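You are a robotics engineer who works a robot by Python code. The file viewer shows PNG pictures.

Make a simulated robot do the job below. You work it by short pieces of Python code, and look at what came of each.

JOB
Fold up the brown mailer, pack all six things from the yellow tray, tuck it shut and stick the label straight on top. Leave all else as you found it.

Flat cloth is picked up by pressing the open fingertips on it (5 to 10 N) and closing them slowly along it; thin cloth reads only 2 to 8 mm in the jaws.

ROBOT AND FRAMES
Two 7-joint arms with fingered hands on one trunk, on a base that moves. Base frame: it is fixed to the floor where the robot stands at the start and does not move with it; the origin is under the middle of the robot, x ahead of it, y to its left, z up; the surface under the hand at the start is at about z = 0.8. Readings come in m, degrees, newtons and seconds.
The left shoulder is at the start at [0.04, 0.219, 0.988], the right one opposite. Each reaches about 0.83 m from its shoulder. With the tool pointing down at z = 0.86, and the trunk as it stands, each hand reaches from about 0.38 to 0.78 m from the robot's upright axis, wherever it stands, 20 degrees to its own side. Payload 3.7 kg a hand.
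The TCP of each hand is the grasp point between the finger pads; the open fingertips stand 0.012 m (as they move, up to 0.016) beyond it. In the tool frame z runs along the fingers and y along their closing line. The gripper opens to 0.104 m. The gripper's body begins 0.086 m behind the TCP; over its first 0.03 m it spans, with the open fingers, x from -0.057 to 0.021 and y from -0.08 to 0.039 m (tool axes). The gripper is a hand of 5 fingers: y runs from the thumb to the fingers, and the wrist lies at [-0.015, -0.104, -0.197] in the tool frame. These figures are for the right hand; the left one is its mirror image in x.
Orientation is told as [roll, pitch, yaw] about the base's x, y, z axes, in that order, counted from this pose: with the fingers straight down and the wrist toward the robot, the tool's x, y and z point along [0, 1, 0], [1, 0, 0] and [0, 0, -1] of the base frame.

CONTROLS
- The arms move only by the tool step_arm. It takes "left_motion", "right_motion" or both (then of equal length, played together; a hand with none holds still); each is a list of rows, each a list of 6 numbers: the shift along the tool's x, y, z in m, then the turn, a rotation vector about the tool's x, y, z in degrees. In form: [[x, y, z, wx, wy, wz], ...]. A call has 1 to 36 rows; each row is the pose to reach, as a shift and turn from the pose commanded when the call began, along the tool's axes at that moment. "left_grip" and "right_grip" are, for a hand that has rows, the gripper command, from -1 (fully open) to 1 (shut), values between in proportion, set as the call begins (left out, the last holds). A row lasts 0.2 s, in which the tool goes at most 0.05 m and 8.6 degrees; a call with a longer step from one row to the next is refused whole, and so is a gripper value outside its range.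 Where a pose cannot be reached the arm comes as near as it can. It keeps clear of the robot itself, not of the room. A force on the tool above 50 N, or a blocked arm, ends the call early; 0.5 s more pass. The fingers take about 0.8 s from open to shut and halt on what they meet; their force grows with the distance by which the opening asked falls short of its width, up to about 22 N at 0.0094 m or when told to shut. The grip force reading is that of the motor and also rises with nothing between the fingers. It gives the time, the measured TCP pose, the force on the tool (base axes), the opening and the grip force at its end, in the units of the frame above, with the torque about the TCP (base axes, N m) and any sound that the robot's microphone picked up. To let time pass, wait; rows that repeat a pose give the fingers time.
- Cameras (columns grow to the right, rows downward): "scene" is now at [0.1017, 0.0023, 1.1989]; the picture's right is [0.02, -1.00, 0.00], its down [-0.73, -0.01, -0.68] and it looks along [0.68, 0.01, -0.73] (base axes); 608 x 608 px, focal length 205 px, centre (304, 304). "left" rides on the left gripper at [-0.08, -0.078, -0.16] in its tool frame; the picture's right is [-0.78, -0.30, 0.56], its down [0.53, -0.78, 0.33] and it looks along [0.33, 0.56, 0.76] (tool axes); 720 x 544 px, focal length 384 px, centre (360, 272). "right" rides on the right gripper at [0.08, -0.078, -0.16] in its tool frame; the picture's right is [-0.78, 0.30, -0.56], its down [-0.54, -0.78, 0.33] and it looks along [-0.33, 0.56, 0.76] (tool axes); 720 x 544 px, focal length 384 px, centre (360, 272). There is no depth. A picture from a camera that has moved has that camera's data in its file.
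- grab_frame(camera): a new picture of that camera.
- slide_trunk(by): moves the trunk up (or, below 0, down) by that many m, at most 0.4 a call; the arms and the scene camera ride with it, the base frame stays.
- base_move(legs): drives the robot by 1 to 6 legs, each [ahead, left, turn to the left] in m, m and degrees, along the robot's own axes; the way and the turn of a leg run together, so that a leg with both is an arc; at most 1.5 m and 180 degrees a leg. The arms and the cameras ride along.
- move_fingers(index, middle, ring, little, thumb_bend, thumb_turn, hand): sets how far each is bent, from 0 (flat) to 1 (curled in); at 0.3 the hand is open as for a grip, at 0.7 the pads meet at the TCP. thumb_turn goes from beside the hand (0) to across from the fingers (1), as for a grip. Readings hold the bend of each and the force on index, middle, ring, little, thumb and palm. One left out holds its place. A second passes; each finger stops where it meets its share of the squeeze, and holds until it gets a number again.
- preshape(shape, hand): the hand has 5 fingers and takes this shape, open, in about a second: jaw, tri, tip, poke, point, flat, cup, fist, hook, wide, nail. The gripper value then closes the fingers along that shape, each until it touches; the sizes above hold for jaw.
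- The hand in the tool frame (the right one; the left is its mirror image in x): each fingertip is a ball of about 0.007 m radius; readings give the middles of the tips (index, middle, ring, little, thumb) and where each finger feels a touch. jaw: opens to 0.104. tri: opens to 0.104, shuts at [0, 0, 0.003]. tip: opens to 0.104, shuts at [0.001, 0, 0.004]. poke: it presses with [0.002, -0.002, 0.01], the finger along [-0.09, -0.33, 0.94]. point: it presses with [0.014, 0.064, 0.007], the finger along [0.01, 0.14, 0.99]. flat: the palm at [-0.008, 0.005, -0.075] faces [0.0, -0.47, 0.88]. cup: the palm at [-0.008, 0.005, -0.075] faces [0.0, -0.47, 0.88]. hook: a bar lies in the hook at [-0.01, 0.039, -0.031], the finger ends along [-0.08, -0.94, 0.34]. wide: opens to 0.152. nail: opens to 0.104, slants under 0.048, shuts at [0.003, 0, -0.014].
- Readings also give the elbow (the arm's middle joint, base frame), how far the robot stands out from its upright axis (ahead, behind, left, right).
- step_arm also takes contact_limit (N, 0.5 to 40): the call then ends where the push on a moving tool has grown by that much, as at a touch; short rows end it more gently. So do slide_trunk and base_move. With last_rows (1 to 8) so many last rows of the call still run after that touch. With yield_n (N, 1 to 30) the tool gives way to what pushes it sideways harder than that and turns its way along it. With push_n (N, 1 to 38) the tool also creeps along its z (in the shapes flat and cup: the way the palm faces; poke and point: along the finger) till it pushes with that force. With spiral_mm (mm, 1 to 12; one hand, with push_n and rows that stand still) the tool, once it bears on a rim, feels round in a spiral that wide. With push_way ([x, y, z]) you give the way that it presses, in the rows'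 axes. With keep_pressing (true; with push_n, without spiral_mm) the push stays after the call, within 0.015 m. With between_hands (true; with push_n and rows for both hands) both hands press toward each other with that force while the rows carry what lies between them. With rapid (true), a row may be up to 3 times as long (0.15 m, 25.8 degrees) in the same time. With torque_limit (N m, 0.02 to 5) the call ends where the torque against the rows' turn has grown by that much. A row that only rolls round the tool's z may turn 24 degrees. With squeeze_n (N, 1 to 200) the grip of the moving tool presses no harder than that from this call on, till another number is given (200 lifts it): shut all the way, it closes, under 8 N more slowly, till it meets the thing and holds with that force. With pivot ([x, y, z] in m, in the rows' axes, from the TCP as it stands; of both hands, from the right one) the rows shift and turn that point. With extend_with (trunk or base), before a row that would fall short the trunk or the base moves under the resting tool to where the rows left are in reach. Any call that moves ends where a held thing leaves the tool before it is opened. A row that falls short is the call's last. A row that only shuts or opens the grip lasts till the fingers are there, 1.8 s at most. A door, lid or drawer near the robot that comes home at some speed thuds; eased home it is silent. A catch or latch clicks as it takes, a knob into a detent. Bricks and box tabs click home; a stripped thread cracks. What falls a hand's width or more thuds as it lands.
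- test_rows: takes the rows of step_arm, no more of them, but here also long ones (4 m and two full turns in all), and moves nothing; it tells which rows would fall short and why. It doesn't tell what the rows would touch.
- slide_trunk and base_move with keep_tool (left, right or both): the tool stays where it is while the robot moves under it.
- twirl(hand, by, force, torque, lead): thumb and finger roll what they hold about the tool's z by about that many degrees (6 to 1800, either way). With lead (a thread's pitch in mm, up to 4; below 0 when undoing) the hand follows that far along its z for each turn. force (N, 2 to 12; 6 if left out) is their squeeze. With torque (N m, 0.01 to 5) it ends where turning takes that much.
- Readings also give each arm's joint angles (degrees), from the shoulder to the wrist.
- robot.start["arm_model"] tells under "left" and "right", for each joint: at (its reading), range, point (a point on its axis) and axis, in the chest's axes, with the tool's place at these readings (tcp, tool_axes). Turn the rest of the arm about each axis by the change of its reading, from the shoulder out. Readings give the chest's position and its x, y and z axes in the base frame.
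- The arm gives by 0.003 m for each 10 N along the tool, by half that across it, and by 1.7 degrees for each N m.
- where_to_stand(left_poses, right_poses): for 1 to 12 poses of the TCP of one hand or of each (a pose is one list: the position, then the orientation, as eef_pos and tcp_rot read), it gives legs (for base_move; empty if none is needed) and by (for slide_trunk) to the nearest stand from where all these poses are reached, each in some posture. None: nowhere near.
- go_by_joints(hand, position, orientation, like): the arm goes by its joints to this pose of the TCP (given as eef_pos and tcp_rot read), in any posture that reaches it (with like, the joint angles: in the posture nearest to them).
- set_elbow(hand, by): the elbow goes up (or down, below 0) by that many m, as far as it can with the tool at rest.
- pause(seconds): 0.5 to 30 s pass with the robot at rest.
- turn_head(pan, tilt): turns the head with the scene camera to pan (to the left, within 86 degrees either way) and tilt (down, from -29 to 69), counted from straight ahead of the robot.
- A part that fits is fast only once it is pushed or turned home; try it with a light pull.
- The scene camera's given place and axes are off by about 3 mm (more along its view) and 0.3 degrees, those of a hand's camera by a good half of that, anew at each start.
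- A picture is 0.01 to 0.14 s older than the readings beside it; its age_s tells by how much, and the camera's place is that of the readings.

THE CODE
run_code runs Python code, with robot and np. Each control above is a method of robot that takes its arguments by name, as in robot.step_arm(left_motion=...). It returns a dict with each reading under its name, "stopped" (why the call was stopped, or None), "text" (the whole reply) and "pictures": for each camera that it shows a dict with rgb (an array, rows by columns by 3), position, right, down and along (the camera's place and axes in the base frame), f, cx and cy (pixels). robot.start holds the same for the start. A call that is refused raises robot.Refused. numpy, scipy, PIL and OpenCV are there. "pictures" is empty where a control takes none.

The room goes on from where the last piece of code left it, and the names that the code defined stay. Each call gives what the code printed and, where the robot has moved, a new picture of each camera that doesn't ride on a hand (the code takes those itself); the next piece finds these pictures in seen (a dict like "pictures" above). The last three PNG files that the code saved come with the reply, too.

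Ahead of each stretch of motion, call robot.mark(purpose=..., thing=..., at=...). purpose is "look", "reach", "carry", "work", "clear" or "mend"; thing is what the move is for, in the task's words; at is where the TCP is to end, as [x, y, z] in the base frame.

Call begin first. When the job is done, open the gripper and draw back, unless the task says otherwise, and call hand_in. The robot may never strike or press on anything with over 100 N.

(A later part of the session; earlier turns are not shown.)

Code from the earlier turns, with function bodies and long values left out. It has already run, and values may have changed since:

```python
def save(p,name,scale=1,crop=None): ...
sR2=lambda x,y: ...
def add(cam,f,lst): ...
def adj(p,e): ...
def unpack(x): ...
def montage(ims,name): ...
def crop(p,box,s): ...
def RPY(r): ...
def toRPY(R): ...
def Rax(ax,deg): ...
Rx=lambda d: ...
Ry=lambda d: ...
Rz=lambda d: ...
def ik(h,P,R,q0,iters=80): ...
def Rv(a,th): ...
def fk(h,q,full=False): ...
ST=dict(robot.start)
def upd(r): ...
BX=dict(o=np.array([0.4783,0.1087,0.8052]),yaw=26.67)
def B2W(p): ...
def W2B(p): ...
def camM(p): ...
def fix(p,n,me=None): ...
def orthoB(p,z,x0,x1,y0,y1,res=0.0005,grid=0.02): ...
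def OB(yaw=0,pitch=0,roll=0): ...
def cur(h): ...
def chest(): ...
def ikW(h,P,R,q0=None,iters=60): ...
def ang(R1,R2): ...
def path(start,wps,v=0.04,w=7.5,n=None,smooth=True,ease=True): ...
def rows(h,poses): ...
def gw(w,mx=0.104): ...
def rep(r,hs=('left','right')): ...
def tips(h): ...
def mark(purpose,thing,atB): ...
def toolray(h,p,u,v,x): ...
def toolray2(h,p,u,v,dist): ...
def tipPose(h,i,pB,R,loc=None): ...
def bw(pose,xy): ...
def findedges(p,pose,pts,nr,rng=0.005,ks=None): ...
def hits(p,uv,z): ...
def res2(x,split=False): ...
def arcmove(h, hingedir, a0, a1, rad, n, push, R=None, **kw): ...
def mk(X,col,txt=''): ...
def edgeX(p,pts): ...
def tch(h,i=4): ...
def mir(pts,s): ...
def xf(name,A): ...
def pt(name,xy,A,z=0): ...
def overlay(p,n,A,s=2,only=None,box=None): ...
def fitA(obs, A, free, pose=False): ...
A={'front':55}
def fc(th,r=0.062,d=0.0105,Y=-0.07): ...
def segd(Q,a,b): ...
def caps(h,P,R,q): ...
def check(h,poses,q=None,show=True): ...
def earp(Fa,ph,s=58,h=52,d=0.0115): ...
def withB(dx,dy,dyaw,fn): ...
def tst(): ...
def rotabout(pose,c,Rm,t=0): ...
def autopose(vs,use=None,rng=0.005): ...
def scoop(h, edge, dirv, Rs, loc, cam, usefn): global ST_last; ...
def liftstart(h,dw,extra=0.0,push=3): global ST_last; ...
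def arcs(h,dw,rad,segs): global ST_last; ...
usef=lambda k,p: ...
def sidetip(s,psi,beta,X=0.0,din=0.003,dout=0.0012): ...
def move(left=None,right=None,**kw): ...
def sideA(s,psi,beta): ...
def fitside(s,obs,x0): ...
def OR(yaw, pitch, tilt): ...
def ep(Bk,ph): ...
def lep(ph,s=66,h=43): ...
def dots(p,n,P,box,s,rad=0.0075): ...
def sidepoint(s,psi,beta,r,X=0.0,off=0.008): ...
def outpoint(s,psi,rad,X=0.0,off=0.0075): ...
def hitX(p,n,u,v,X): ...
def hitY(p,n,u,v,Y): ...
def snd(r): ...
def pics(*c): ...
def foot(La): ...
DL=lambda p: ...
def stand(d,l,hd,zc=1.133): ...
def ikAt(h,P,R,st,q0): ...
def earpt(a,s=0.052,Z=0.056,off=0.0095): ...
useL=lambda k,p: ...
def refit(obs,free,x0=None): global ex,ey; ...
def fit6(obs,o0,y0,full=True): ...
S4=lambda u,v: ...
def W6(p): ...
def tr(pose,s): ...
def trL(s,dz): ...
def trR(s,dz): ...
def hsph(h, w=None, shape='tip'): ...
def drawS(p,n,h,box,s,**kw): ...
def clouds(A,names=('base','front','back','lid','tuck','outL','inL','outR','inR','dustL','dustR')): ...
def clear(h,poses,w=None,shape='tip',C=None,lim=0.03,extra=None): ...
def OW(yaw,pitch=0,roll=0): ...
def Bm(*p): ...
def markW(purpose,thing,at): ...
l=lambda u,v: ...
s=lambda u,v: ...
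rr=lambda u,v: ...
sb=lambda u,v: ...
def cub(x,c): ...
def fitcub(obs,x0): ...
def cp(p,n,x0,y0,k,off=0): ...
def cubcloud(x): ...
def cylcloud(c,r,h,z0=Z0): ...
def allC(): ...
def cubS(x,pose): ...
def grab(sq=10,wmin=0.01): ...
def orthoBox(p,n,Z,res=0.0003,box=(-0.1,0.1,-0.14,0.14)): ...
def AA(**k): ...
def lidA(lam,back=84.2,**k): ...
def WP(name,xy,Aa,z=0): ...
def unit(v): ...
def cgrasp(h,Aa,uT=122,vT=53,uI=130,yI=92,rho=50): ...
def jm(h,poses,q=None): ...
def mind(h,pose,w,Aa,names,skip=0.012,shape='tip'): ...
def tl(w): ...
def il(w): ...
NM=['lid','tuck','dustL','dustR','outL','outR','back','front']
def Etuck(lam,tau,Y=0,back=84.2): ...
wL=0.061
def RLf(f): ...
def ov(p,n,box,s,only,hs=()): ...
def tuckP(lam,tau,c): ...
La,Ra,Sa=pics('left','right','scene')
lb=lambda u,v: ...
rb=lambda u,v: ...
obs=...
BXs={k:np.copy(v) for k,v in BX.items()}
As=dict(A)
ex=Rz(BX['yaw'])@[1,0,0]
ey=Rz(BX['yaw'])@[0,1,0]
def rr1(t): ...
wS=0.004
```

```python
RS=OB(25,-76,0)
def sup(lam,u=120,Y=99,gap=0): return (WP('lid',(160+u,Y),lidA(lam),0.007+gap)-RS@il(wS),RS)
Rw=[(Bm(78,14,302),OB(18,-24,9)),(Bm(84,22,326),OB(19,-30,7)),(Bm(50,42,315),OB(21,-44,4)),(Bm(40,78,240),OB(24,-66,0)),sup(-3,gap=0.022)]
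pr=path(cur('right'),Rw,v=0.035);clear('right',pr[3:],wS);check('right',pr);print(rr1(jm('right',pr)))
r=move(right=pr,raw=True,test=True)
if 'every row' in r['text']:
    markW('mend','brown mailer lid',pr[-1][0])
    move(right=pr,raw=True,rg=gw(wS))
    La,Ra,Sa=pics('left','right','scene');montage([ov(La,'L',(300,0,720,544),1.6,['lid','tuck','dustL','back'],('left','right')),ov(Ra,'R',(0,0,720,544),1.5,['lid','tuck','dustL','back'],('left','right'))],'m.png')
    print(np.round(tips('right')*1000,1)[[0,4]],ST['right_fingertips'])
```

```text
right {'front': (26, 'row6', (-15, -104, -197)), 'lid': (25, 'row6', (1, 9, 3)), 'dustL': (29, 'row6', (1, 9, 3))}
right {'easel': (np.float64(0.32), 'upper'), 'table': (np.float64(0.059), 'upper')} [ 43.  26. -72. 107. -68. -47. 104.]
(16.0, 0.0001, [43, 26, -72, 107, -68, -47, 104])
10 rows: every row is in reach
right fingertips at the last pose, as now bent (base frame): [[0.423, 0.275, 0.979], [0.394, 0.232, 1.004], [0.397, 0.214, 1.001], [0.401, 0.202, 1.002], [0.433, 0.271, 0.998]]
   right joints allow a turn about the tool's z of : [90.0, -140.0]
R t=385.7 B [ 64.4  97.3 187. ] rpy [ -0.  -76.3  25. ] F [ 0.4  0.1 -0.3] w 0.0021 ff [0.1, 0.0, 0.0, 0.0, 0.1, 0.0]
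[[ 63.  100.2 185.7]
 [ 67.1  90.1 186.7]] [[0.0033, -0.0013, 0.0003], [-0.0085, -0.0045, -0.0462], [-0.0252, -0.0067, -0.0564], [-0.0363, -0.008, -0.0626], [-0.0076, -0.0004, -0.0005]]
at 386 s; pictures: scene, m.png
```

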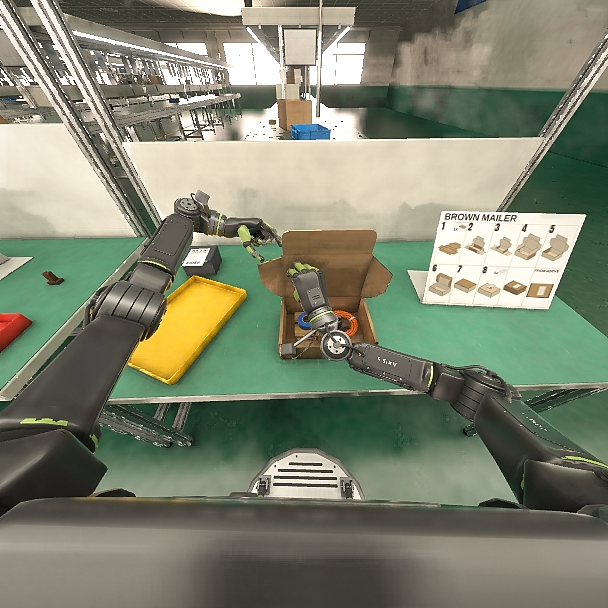

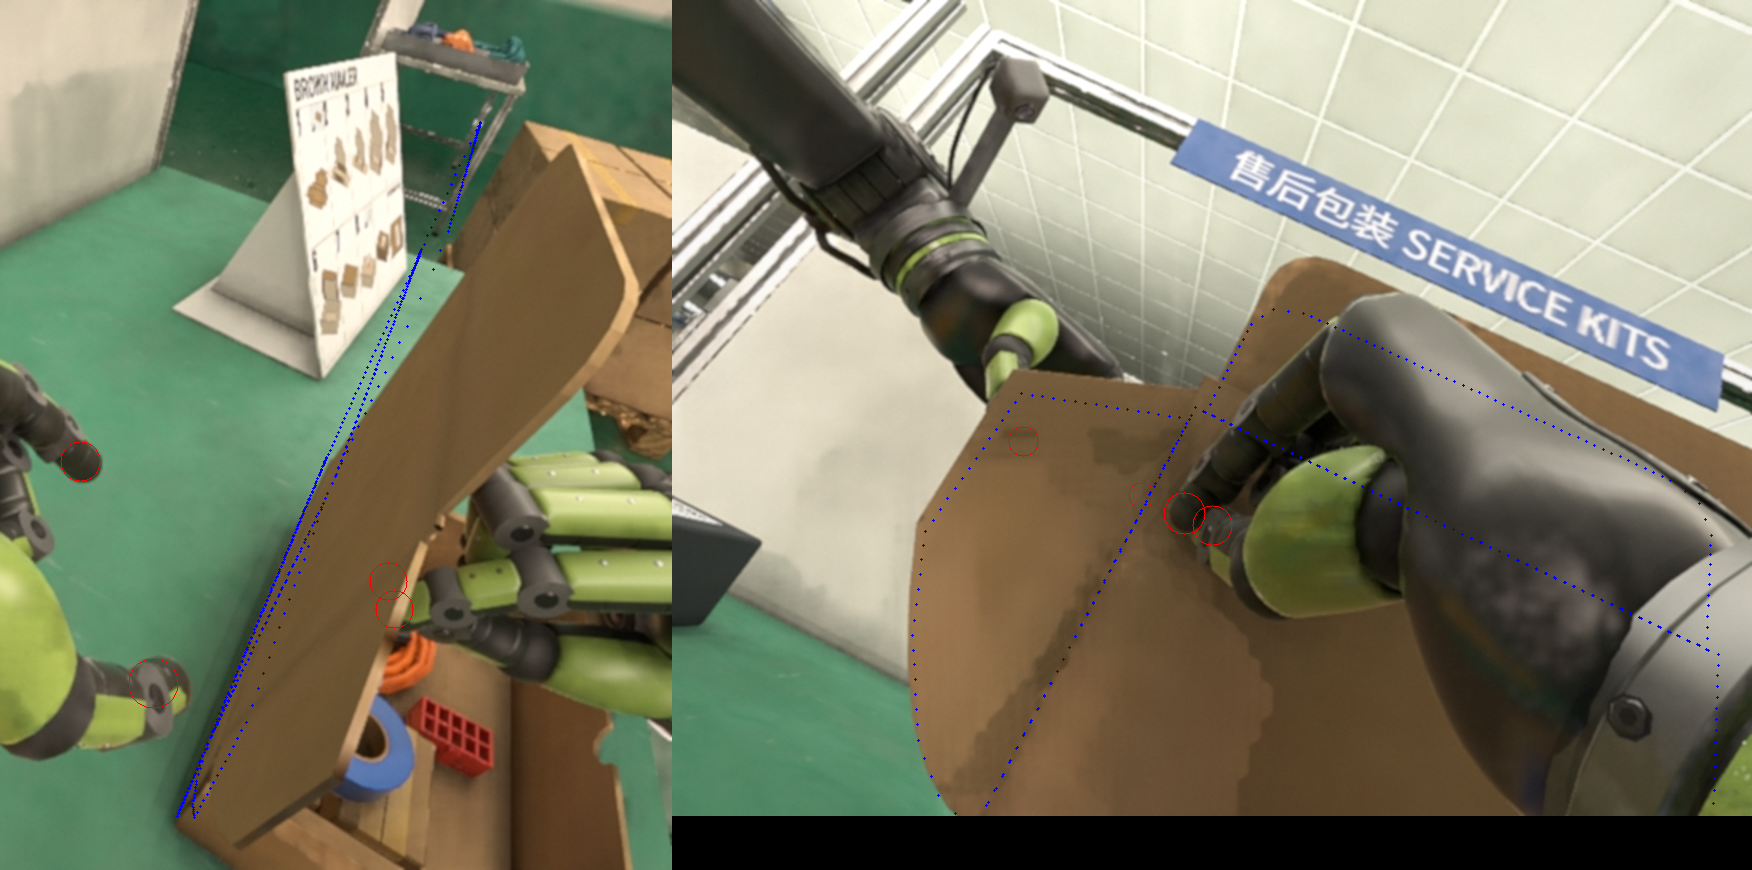

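```python
print(ST['right_elbow'],ST['right_joint angles'])
obs=[(La,'L','lid',(160,-117),*lb(329,458)),(La,'L','lid',(323,-117),*lb(466,268)),(La,'L','lid',(323,115),*lb(440,522)),(La,'L','dustL',(294,183),*lb(343,775)),(La,'L','base',(85,129),*lb(177,823)),
(La,'L','dustL',(231,183),*lb(238,845)),(La,'L','tuck',(392.5,92),*lb(635,275)),
(Ra,'R','dustL',(294,183),(1015-672)/1.5,369/1.5),(Ra,'R','dustL',(231,183),(917-672)/1.5,521/1.5),(Ra,'R','lid',(323,117),(1201-672)/1.5,378/1.5),
(Sa,'S','base',(-85,128),*sb(215,1042)),(Sa,'S','base',(-85,-128),*sb(850,1025)),(Sa,'S','base',(84,-120.5),*sb(745,715))]
refit(obs,['back','lid','tuck','dustL'])
montage([ov(La,'L',(300,0,720,544),1.6,['lid','tuck','dustL','back'],('left','right')),ov(Sa,'S',(250,210,400,370),5.4,['lid','tuck','dustL','dustR','front'])],'m.png')
print(np.round(W2B(WP('lid',(275,92),A))*1000,1))
```

```text
[0.2424, -0.1691, 0.9251] [43.6, 25.8, -73.1, 107.0, -68.1, -47.5, 104.9]
{'back': np.float64(89.9), 'lid': np.float64(3.6), 'tuck': np.float64(1.5), 'dustL': np.float64(-1.6)} {'o': array([0.3973665 , 0.16170862, 0.803     ]), 'yaw': np.float64(17.274692703266485)} res [-0.5  3.2  1.1 -2.5  0.1  2.1 -0.8 -1.3  0.1 -0.1  2.1 -1.2 -3.9  9.1
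 -2.   0.8 -2.5  3.2  3.4  1.2  2.6  0.5  0.7 -0.7  0.4 -0.6]
[ 76.9  92.  188.5]
at 386 s; pictures: m.png
```

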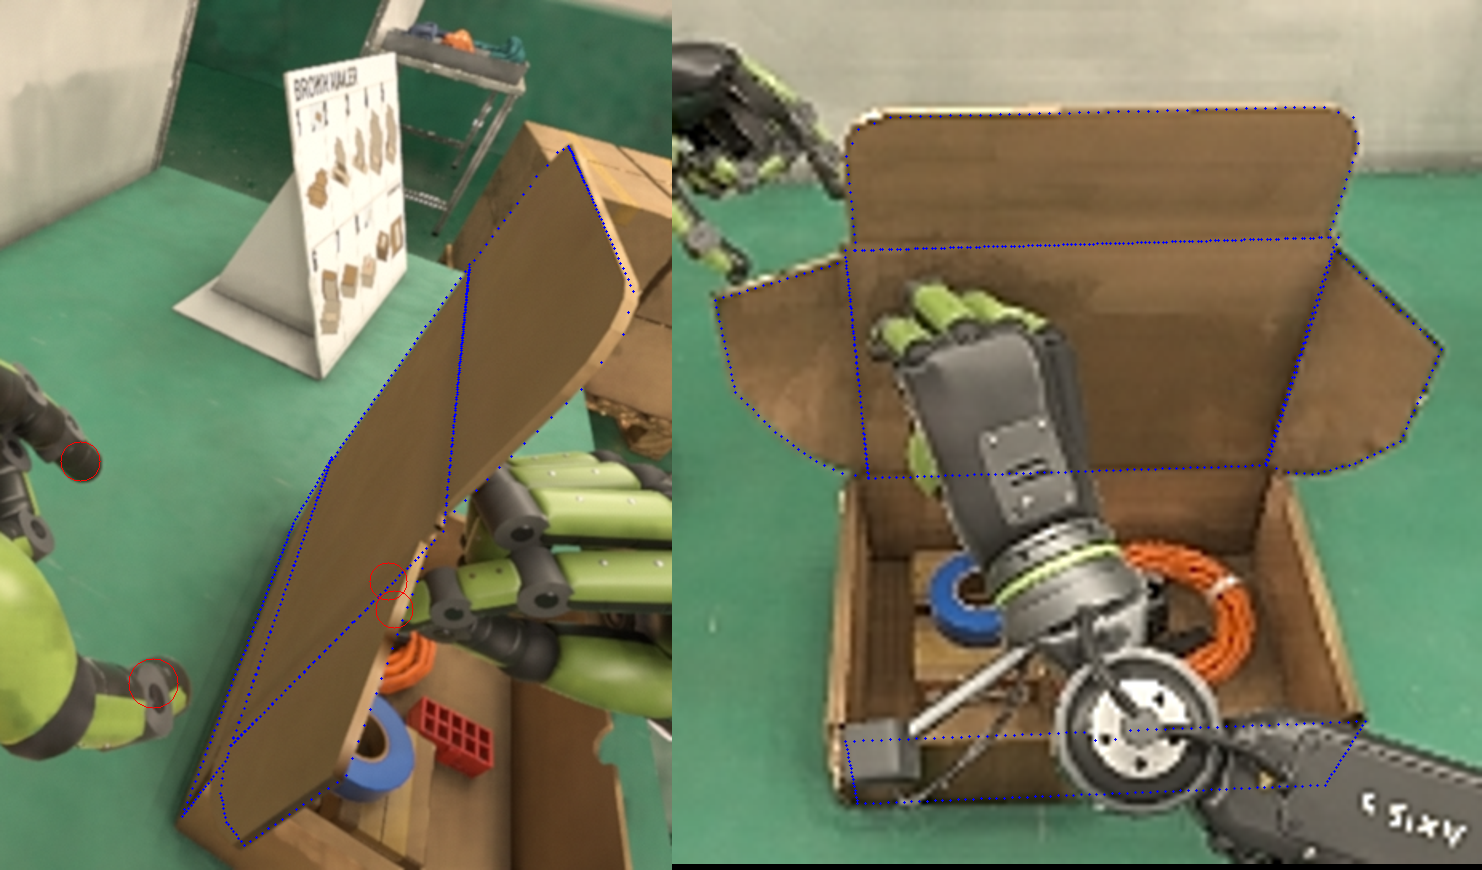

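```python
print(np.round(tips('right')*1000,1)[[0,4]],np.round(tips('left')*1000,1)[[0,4]])
A1=AA(lid=3.0)
T,I,RC=cgrasp('left',{**A1,'dustL':90},rho=50,yI=88,uI=130,vT=54)
tL=np.array(ST['left_fingertips'][4]);iL=np.array(ST['left_fingertips'][0])
def flapP(f,v=56,u=120,ex_=0): 
    R=RLf(max(f,0));return (WP('dustL',(160+u,117+v),{**A1,'dustL':f},-0.0105+ex_)-R@tL,R)
pl=[flapP(-22,57),flapP(-9,57),flapP(0,57),flapP(9,57,ex_=.001),flapP(19,56,ex_=.0015),flapP(30,56,ex_=.002),flapP(41,55,ex_=.002),flapP(50,55,ex_=.002)]
P,R=cur('right');gap=W2B(WP('lid',(275,92),A1))[0]-0.007-tips('right')[4][0];print(gap)
pr=[(P+ex*(gap+0.001)*min(1,(i+1)/2),R) for i in range(len(pl))]
markW('work','brown mailer left dust flap',pl[-1][0])
move(left=pl,right=pr,raw=True)
print(ST['left_touch'],ST['right_touch'])
La,Ra,Sa=pics('left','right','scene');A['dustL']=50;montage([ov(La,'L',(300,0,720,544),1.6,['lid','tuck','dustL','back'],('left','right')),ov(Sa,'S',(250,210,400,370),5.4,['lid','tuck','dustL','dustR','front'])],'m.png')
```

```text
[[ 64.8 102.3 185.7]
 [ 68.6  92.  186.7]] [[182.4 127.5 205.8]
 [127.2 180.3 194.2]]
0.002527700879201178
   left_touch : [None, None, None, None, [-0.0023, -0.0469, 0.0121]]
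   left joints allow a turn about the tool's z of : [70.0, -140.0]
   right joints allow a turn about the tool's z of : [90.0, -140.0]
L t=387.7 B [ 71.1 136.7 199.6] rpy [-48.6  -8.9 -35.9] F [ 2.9  1.1 -0.7] w 0.0674 ff [0.1, 0.1, 0.0, 0.1, 2.0, 0.0]
R t=387.7 B [ 68.3  98.4 187.1] rpy [ -0.4 -76.2  23.8] F [-2.6  0.2 -1.1] w 0.0022 ff [0.0, 0.0, 0.0, 0.0, 0.0, 0.0]
[None, None, None, None, [-0.0023, -0.0469, 0.0121]] [None, None, None, None, [-0.0033, -0.0097, -0.0202]]
at 388 s; pictures: scene, m.png
```

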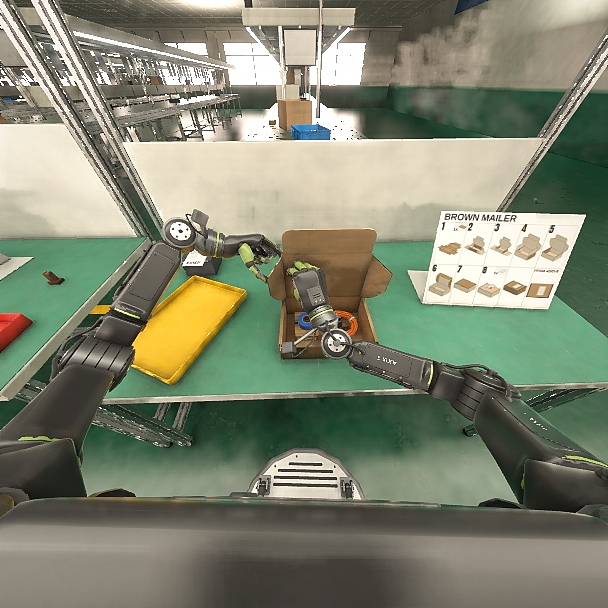

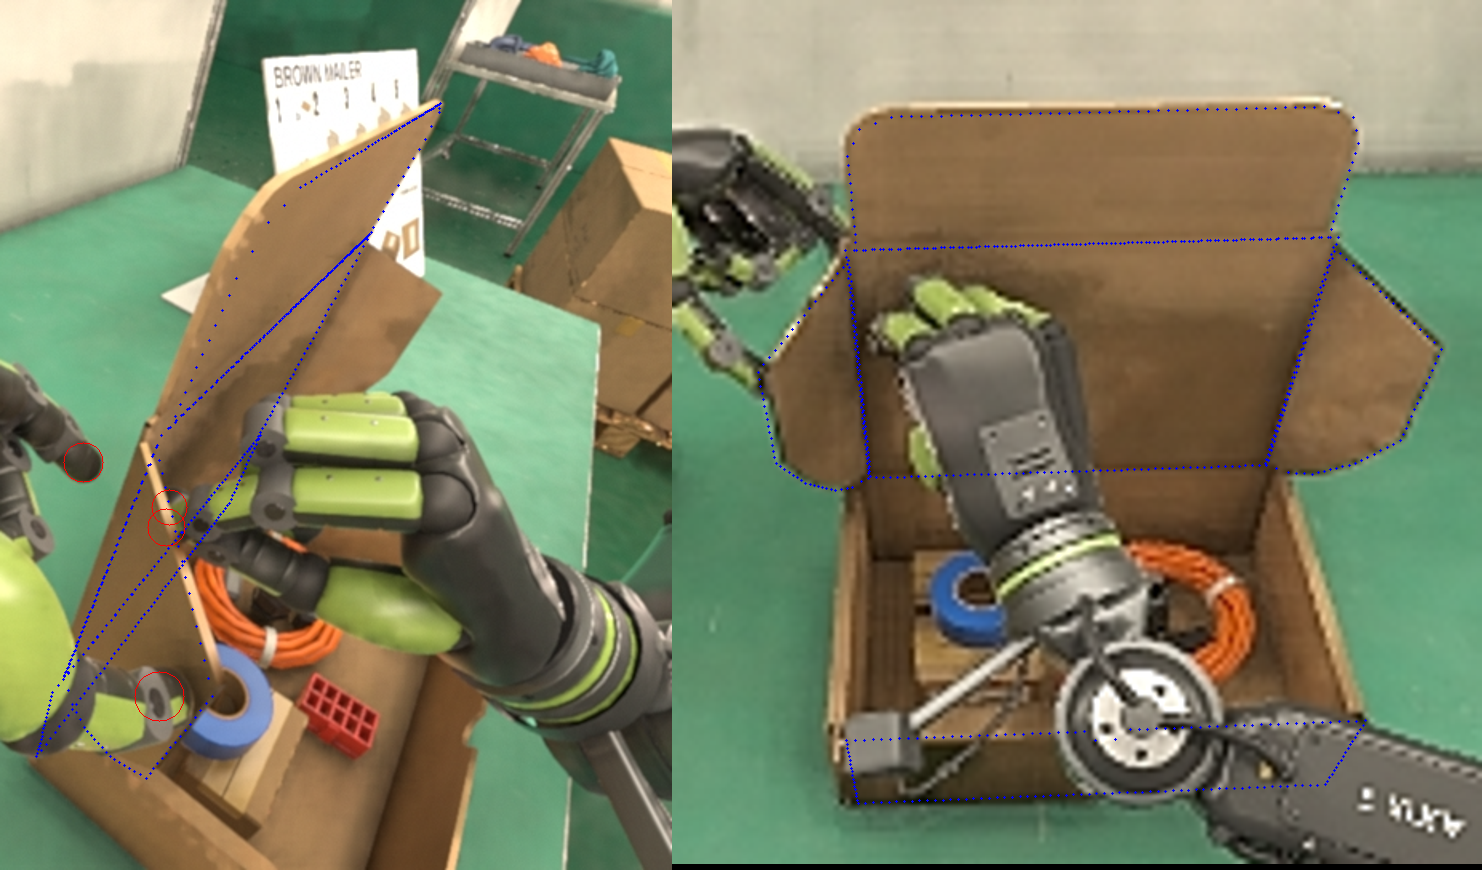

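```python
print(ST['left_fingertips'],ST['left_bend'])
tL=np.array(ST['left_fingertips'][4]);A1=AA(lid=2.0)
pl=[flapP(f,55,ex_=.001) for f in(60,72,84,94,98)]
print([np.round(W2B(p[0]+p[1]@np.array(ST['left_fingertips'][0]))*1000) for p in pl[-2:]],W2B(WP('lid',(290,90),A1,-0.01)))
move(left=pl,raw=True)
print(ST['left_touch'],ST['left_fingertips'],ST['right_ft_force'])
La,Ra,Sa=pics('left','right','scene');A['dustL']=98;A['lid']=2.5;montage([ov(La,'L',(200,0,720,544),1.6,['lid','tuck','dustL','back'],('left','right')),ov(Sa,'S',(250,210,400,370),5.4,['lid','tuck','dustL','dustR','front'])],'m.png')
```

```text
[[-0.0004, 0.0384, 0.0042], [0.0096, -0.0033, -0.0471], [0.0253, -0.007, -0.0566], [0.0371, -0.0089, -0.0618], [0.0012, -0.0418, 0.0031]] [0.46, 0.93, 0.95, 0.96, 0.42, 1.0]
[array([ 93.,  79., 204.]), array([ 93.,  76., 204.])] [0.08961589 0.09       0.20402018]
   left_touch : [None, None, None, None, [-0.0035, -0.0343, 0.0058]]
   left joints allow a turn about the tool's z of : [90.0, -140.0]
L t=389.4 B [ 62.2  99.1 200.1] rpy [-48.4  -8.4 -30.4] F [0.8 2.2 0.2] w 0.0612 ff [0.0, 0.0, 0.1, 0.1, 2.0, 0.0]
[None, None, None, None, [-0.0035, -0.0343, 0.0058]] [[-0.0004, 0.0384, 0.0042], [0.0096, -0.0033, -0.0471], [0.0253, -0.007, -0.0566], [0.0371, -0.0089, -0.0618], [0.0009, -0.0376, 0.0024]] [-1.5, 0.4, 0.1]
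at 389 s; pictures: scene, m.png
```

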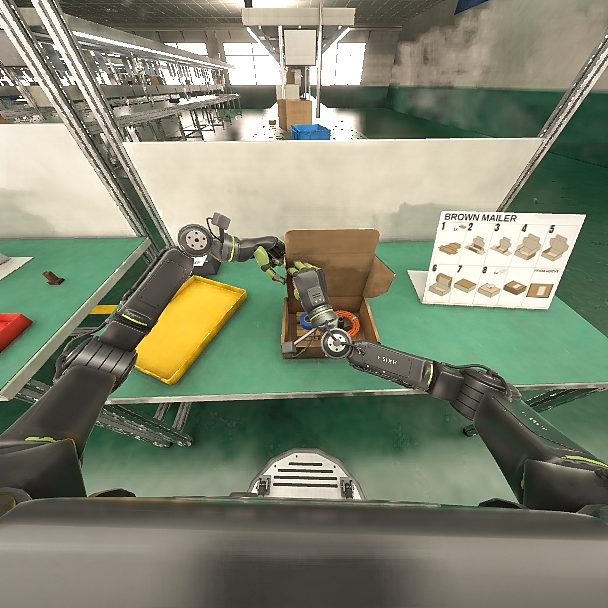

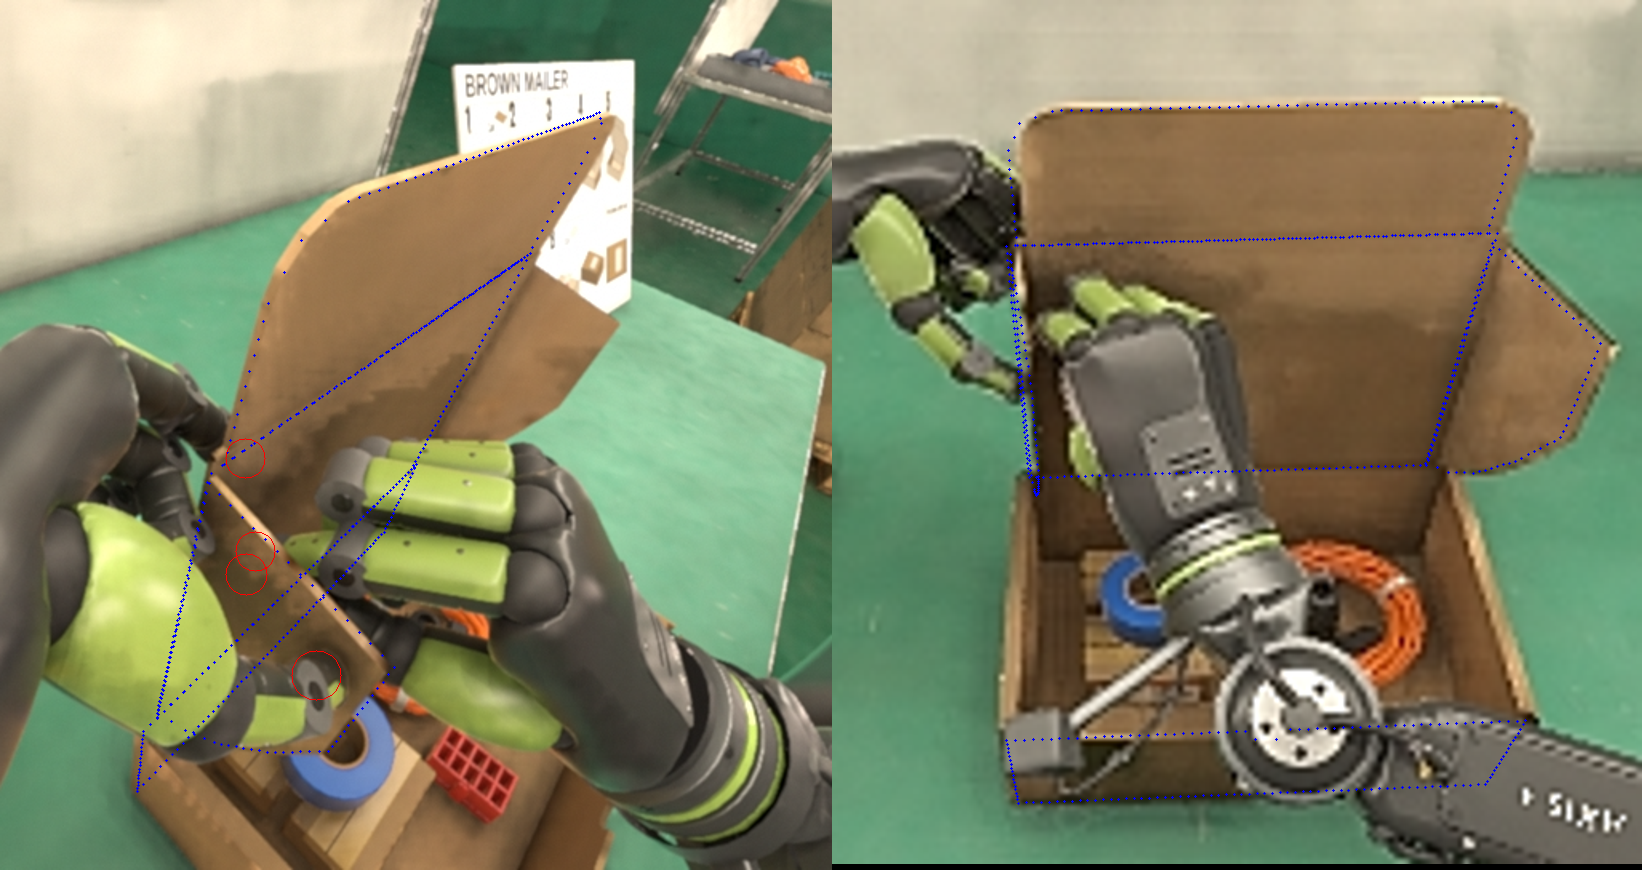

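```python
BX['o']=BX['o']-ey*0.0055-ex*0.0005;A['dustL']=48
tL=np.array([0.0002,-0.0388,0.0027]);iL=np.array([-0.0004,0.0384,0.0042])
def tuckL(Aa,r=52,Y=82,gap=0):
    al=Aa['back']+Aa['lid']-90+Aa['tuck'];R=Rax(ey,-0.4*al)@OB(-45,-8,-40)
    return (WP('tuck',(323+r,Y),Aa,-0.0105-gap)-R@iL,R)
pre=tuckL(A,gap=0.012)
def thp(p,R): return (Bm(*p)-R@tL,R)
Lw=[thp((36,152,198),OB(-33,-8,-48)),thp((50,172,218),OB(-37,-8,-46)),thp((54,150,262),OB(-43,-8,-42)),pre]
pl=path(cur('left'),Lw,v=0.028);clear('left',pl,wL);print(rr1(jm('left',pl)),np.round(W2B(pre[0]+pre[1]@tL)*1000))
markW('reach','brown mailer tuck flap',pre[0])
move(left=pl,raw=True)
print(ST['left_fingertips'],ST['right_ft_force'])
La,Ra,Sa=pics('left','right','scene');montage([ov(La,'L',(200,0,720,544),1.6,['lid','tuck','dustL','back'],('left','right')),ov(Sa,'S',(250,210,400,370),5.4,['lid','tuck','dustL','dustR','front'])],'m.png')
```

```text
left {'lid': (6, 'row0', (-1, 38, 3)), 'tuck': (11, 'row5', (-1, 38, 3)), 'dustL': (-7, 'row0', (0, -46, -22))}
(36.0, 0.0, [72, 27, -38, 77, 98, -79, 10]) [ 43. 137. 279.]
   left joints allow a turn about the tool's z of : [60.0, -130.0]
L t=391.1 B [ 72.1 108.4 288.4] rpy [-38.9  -9.  -45.2] F [-0.   0.5 -0.2] w 0.0636 ff [0.1, 0.1, 0.0, 0.1, 0.0, 0.0]
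[[-0.0004, 0.0384, 0.0042], [0.0096, -0.0033, -0.0471], [0.0253, -0.007, -0.0566], [0.0371, -0.0089, -0.0618], [-0.0003, -0.0387, 0.003]] [-0.9, -0.2, -0.1]
at 391 s; pictures: scene, m.png
```

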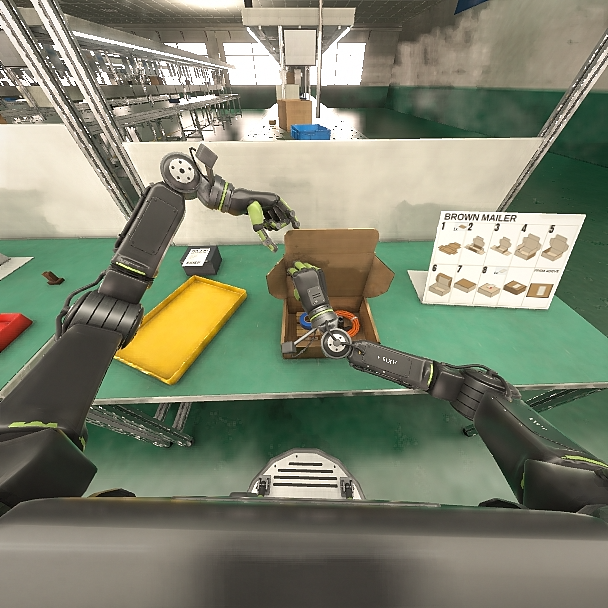

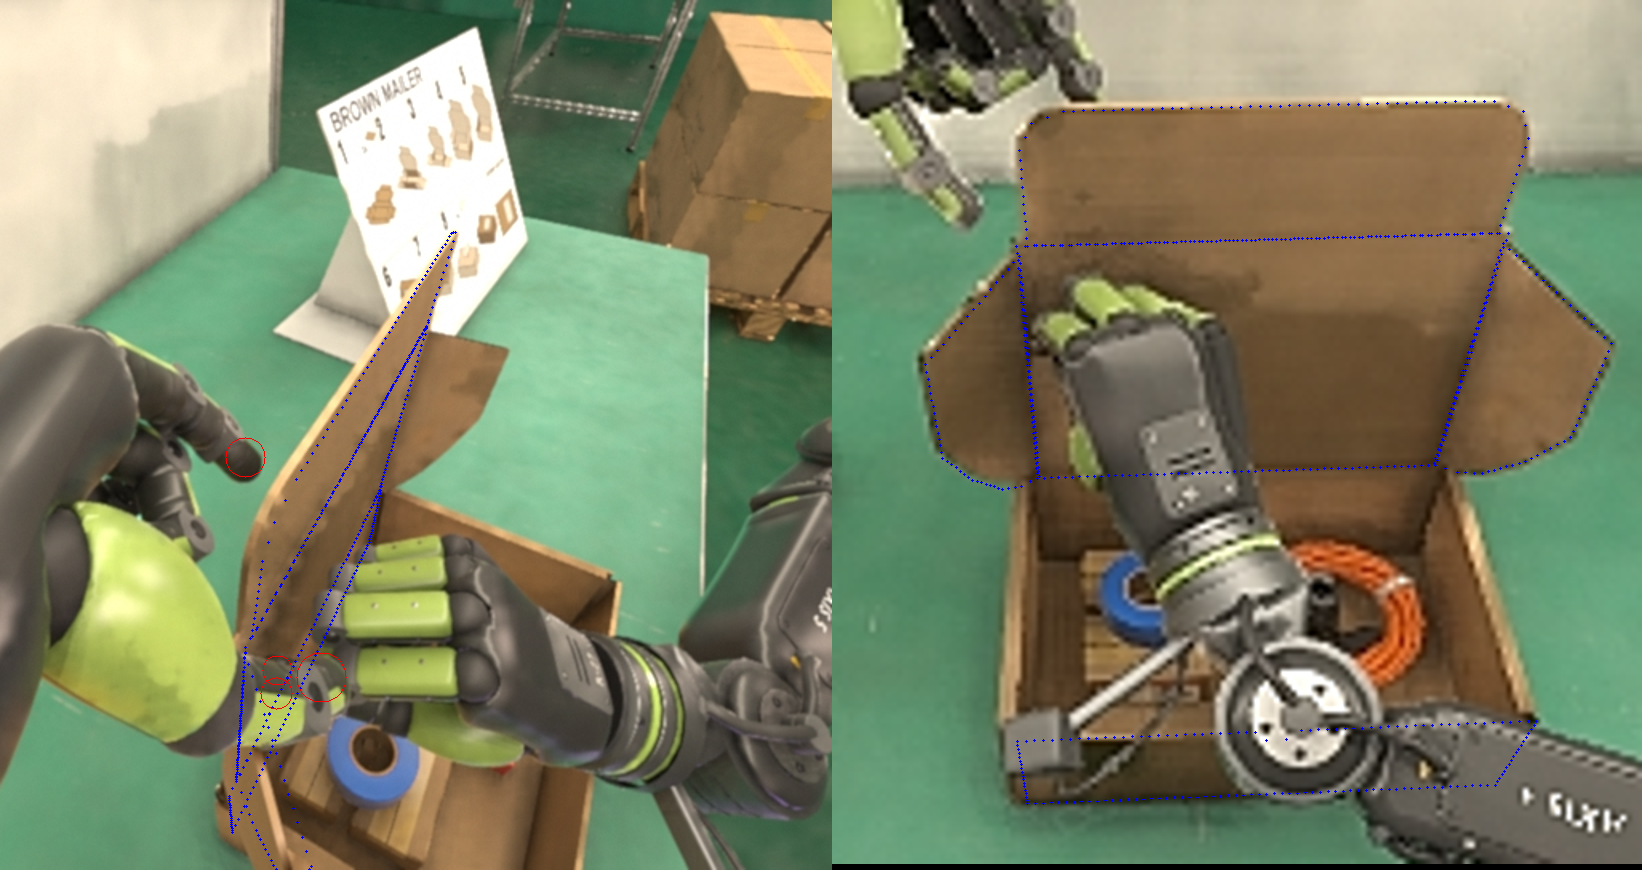

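```python
def TA(back,lam,tau): return lidA(lam,back,tuck=tau)
seq=[(90,2.5,1,0.002),(89,3.5,6,0),(87,5.5,14,-.001),(86,7,25,-.002),(85,7.5,37,-.002),(85,7.5,48,-.002),(85,7.5,56,-.002)]
pl=[tuckL(TA(*a[:3]),r=53,gap=a[3]) for a in seq]
markW('work','brown mailer tuck flap',pl[-1][0])
move(left=pl,raw=True)
print(ST['left_touch'],ST['left_fingertips'],ST['right_ft_force'],ST['right_touch'])
A.update(TA(85,7.5,56))
La,Ra,Sa=pics('left','right','scene');montage([ov(La,'L',(200,0,720,544),1.6,['lid','tuck','dustL','back'],('left','right')),ov(Sa,'S',(250,210,400,370),5.4,['lid','tuck','dustL','dustR','front'])],'m.png')
```

```text
left_touch : [[-0.0008, 0.0357, 0.0075], None, None, None, None]
   right_touch : [[-0.004, 0.0048, 0.0102], None, None, None, None]
   left joints allow a turn about the tool's z of : [170.0, -190.0]
L t=393.0 B [  5.6 113.2 254.4] rpy [-20.5 -25.9 -50. ] F [5.  0.2 3.3] w 0.0641 ff [6.1, 0.0, 0.0, 0.0, 0.1, 0.0]
[[-0.0008, 0.0357, 0.0075], None, None, None, None] [[-0.0001, 0.0392, 0.0042], [0.0096, -0.0033, -0.0471], [0.0253, -0.007, -0.0566], [0.0371, -0.0089, -0.0618], [-0.0003, -0.0387, 0.003]] [-6.4, -4.8, -3.6] [[-0.004, 0.0048, 0.0102], None, None, None, None]
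at 393 s; pictures: scene, m.png
```

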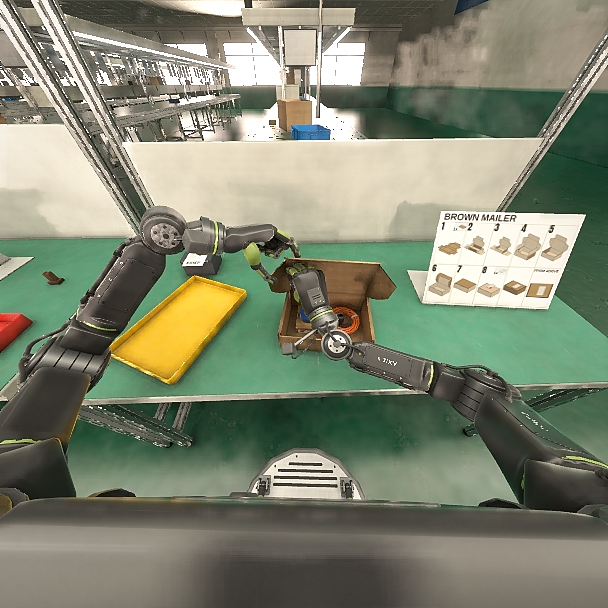

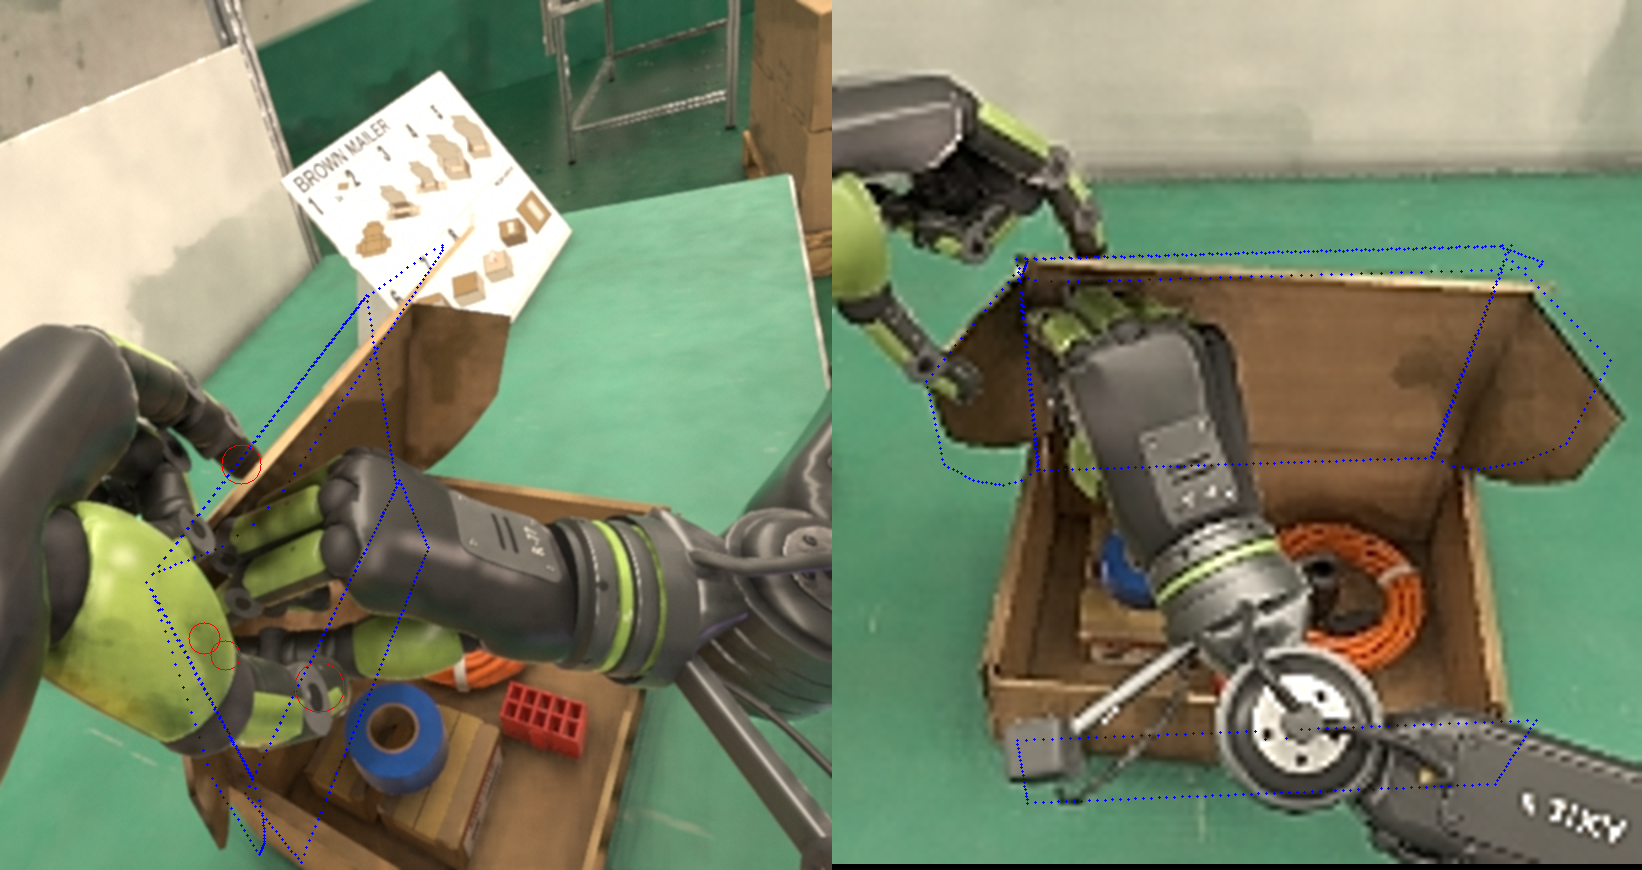

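```python
crop(Sa,(250,230,410,370),8).save('s.png');crop(La,(250,100,720,544),2.4).save('l.png');save(Ra,'r.png',1.4)
```

```text
at 393 s; pictures: s.png, l.png, r.png
```

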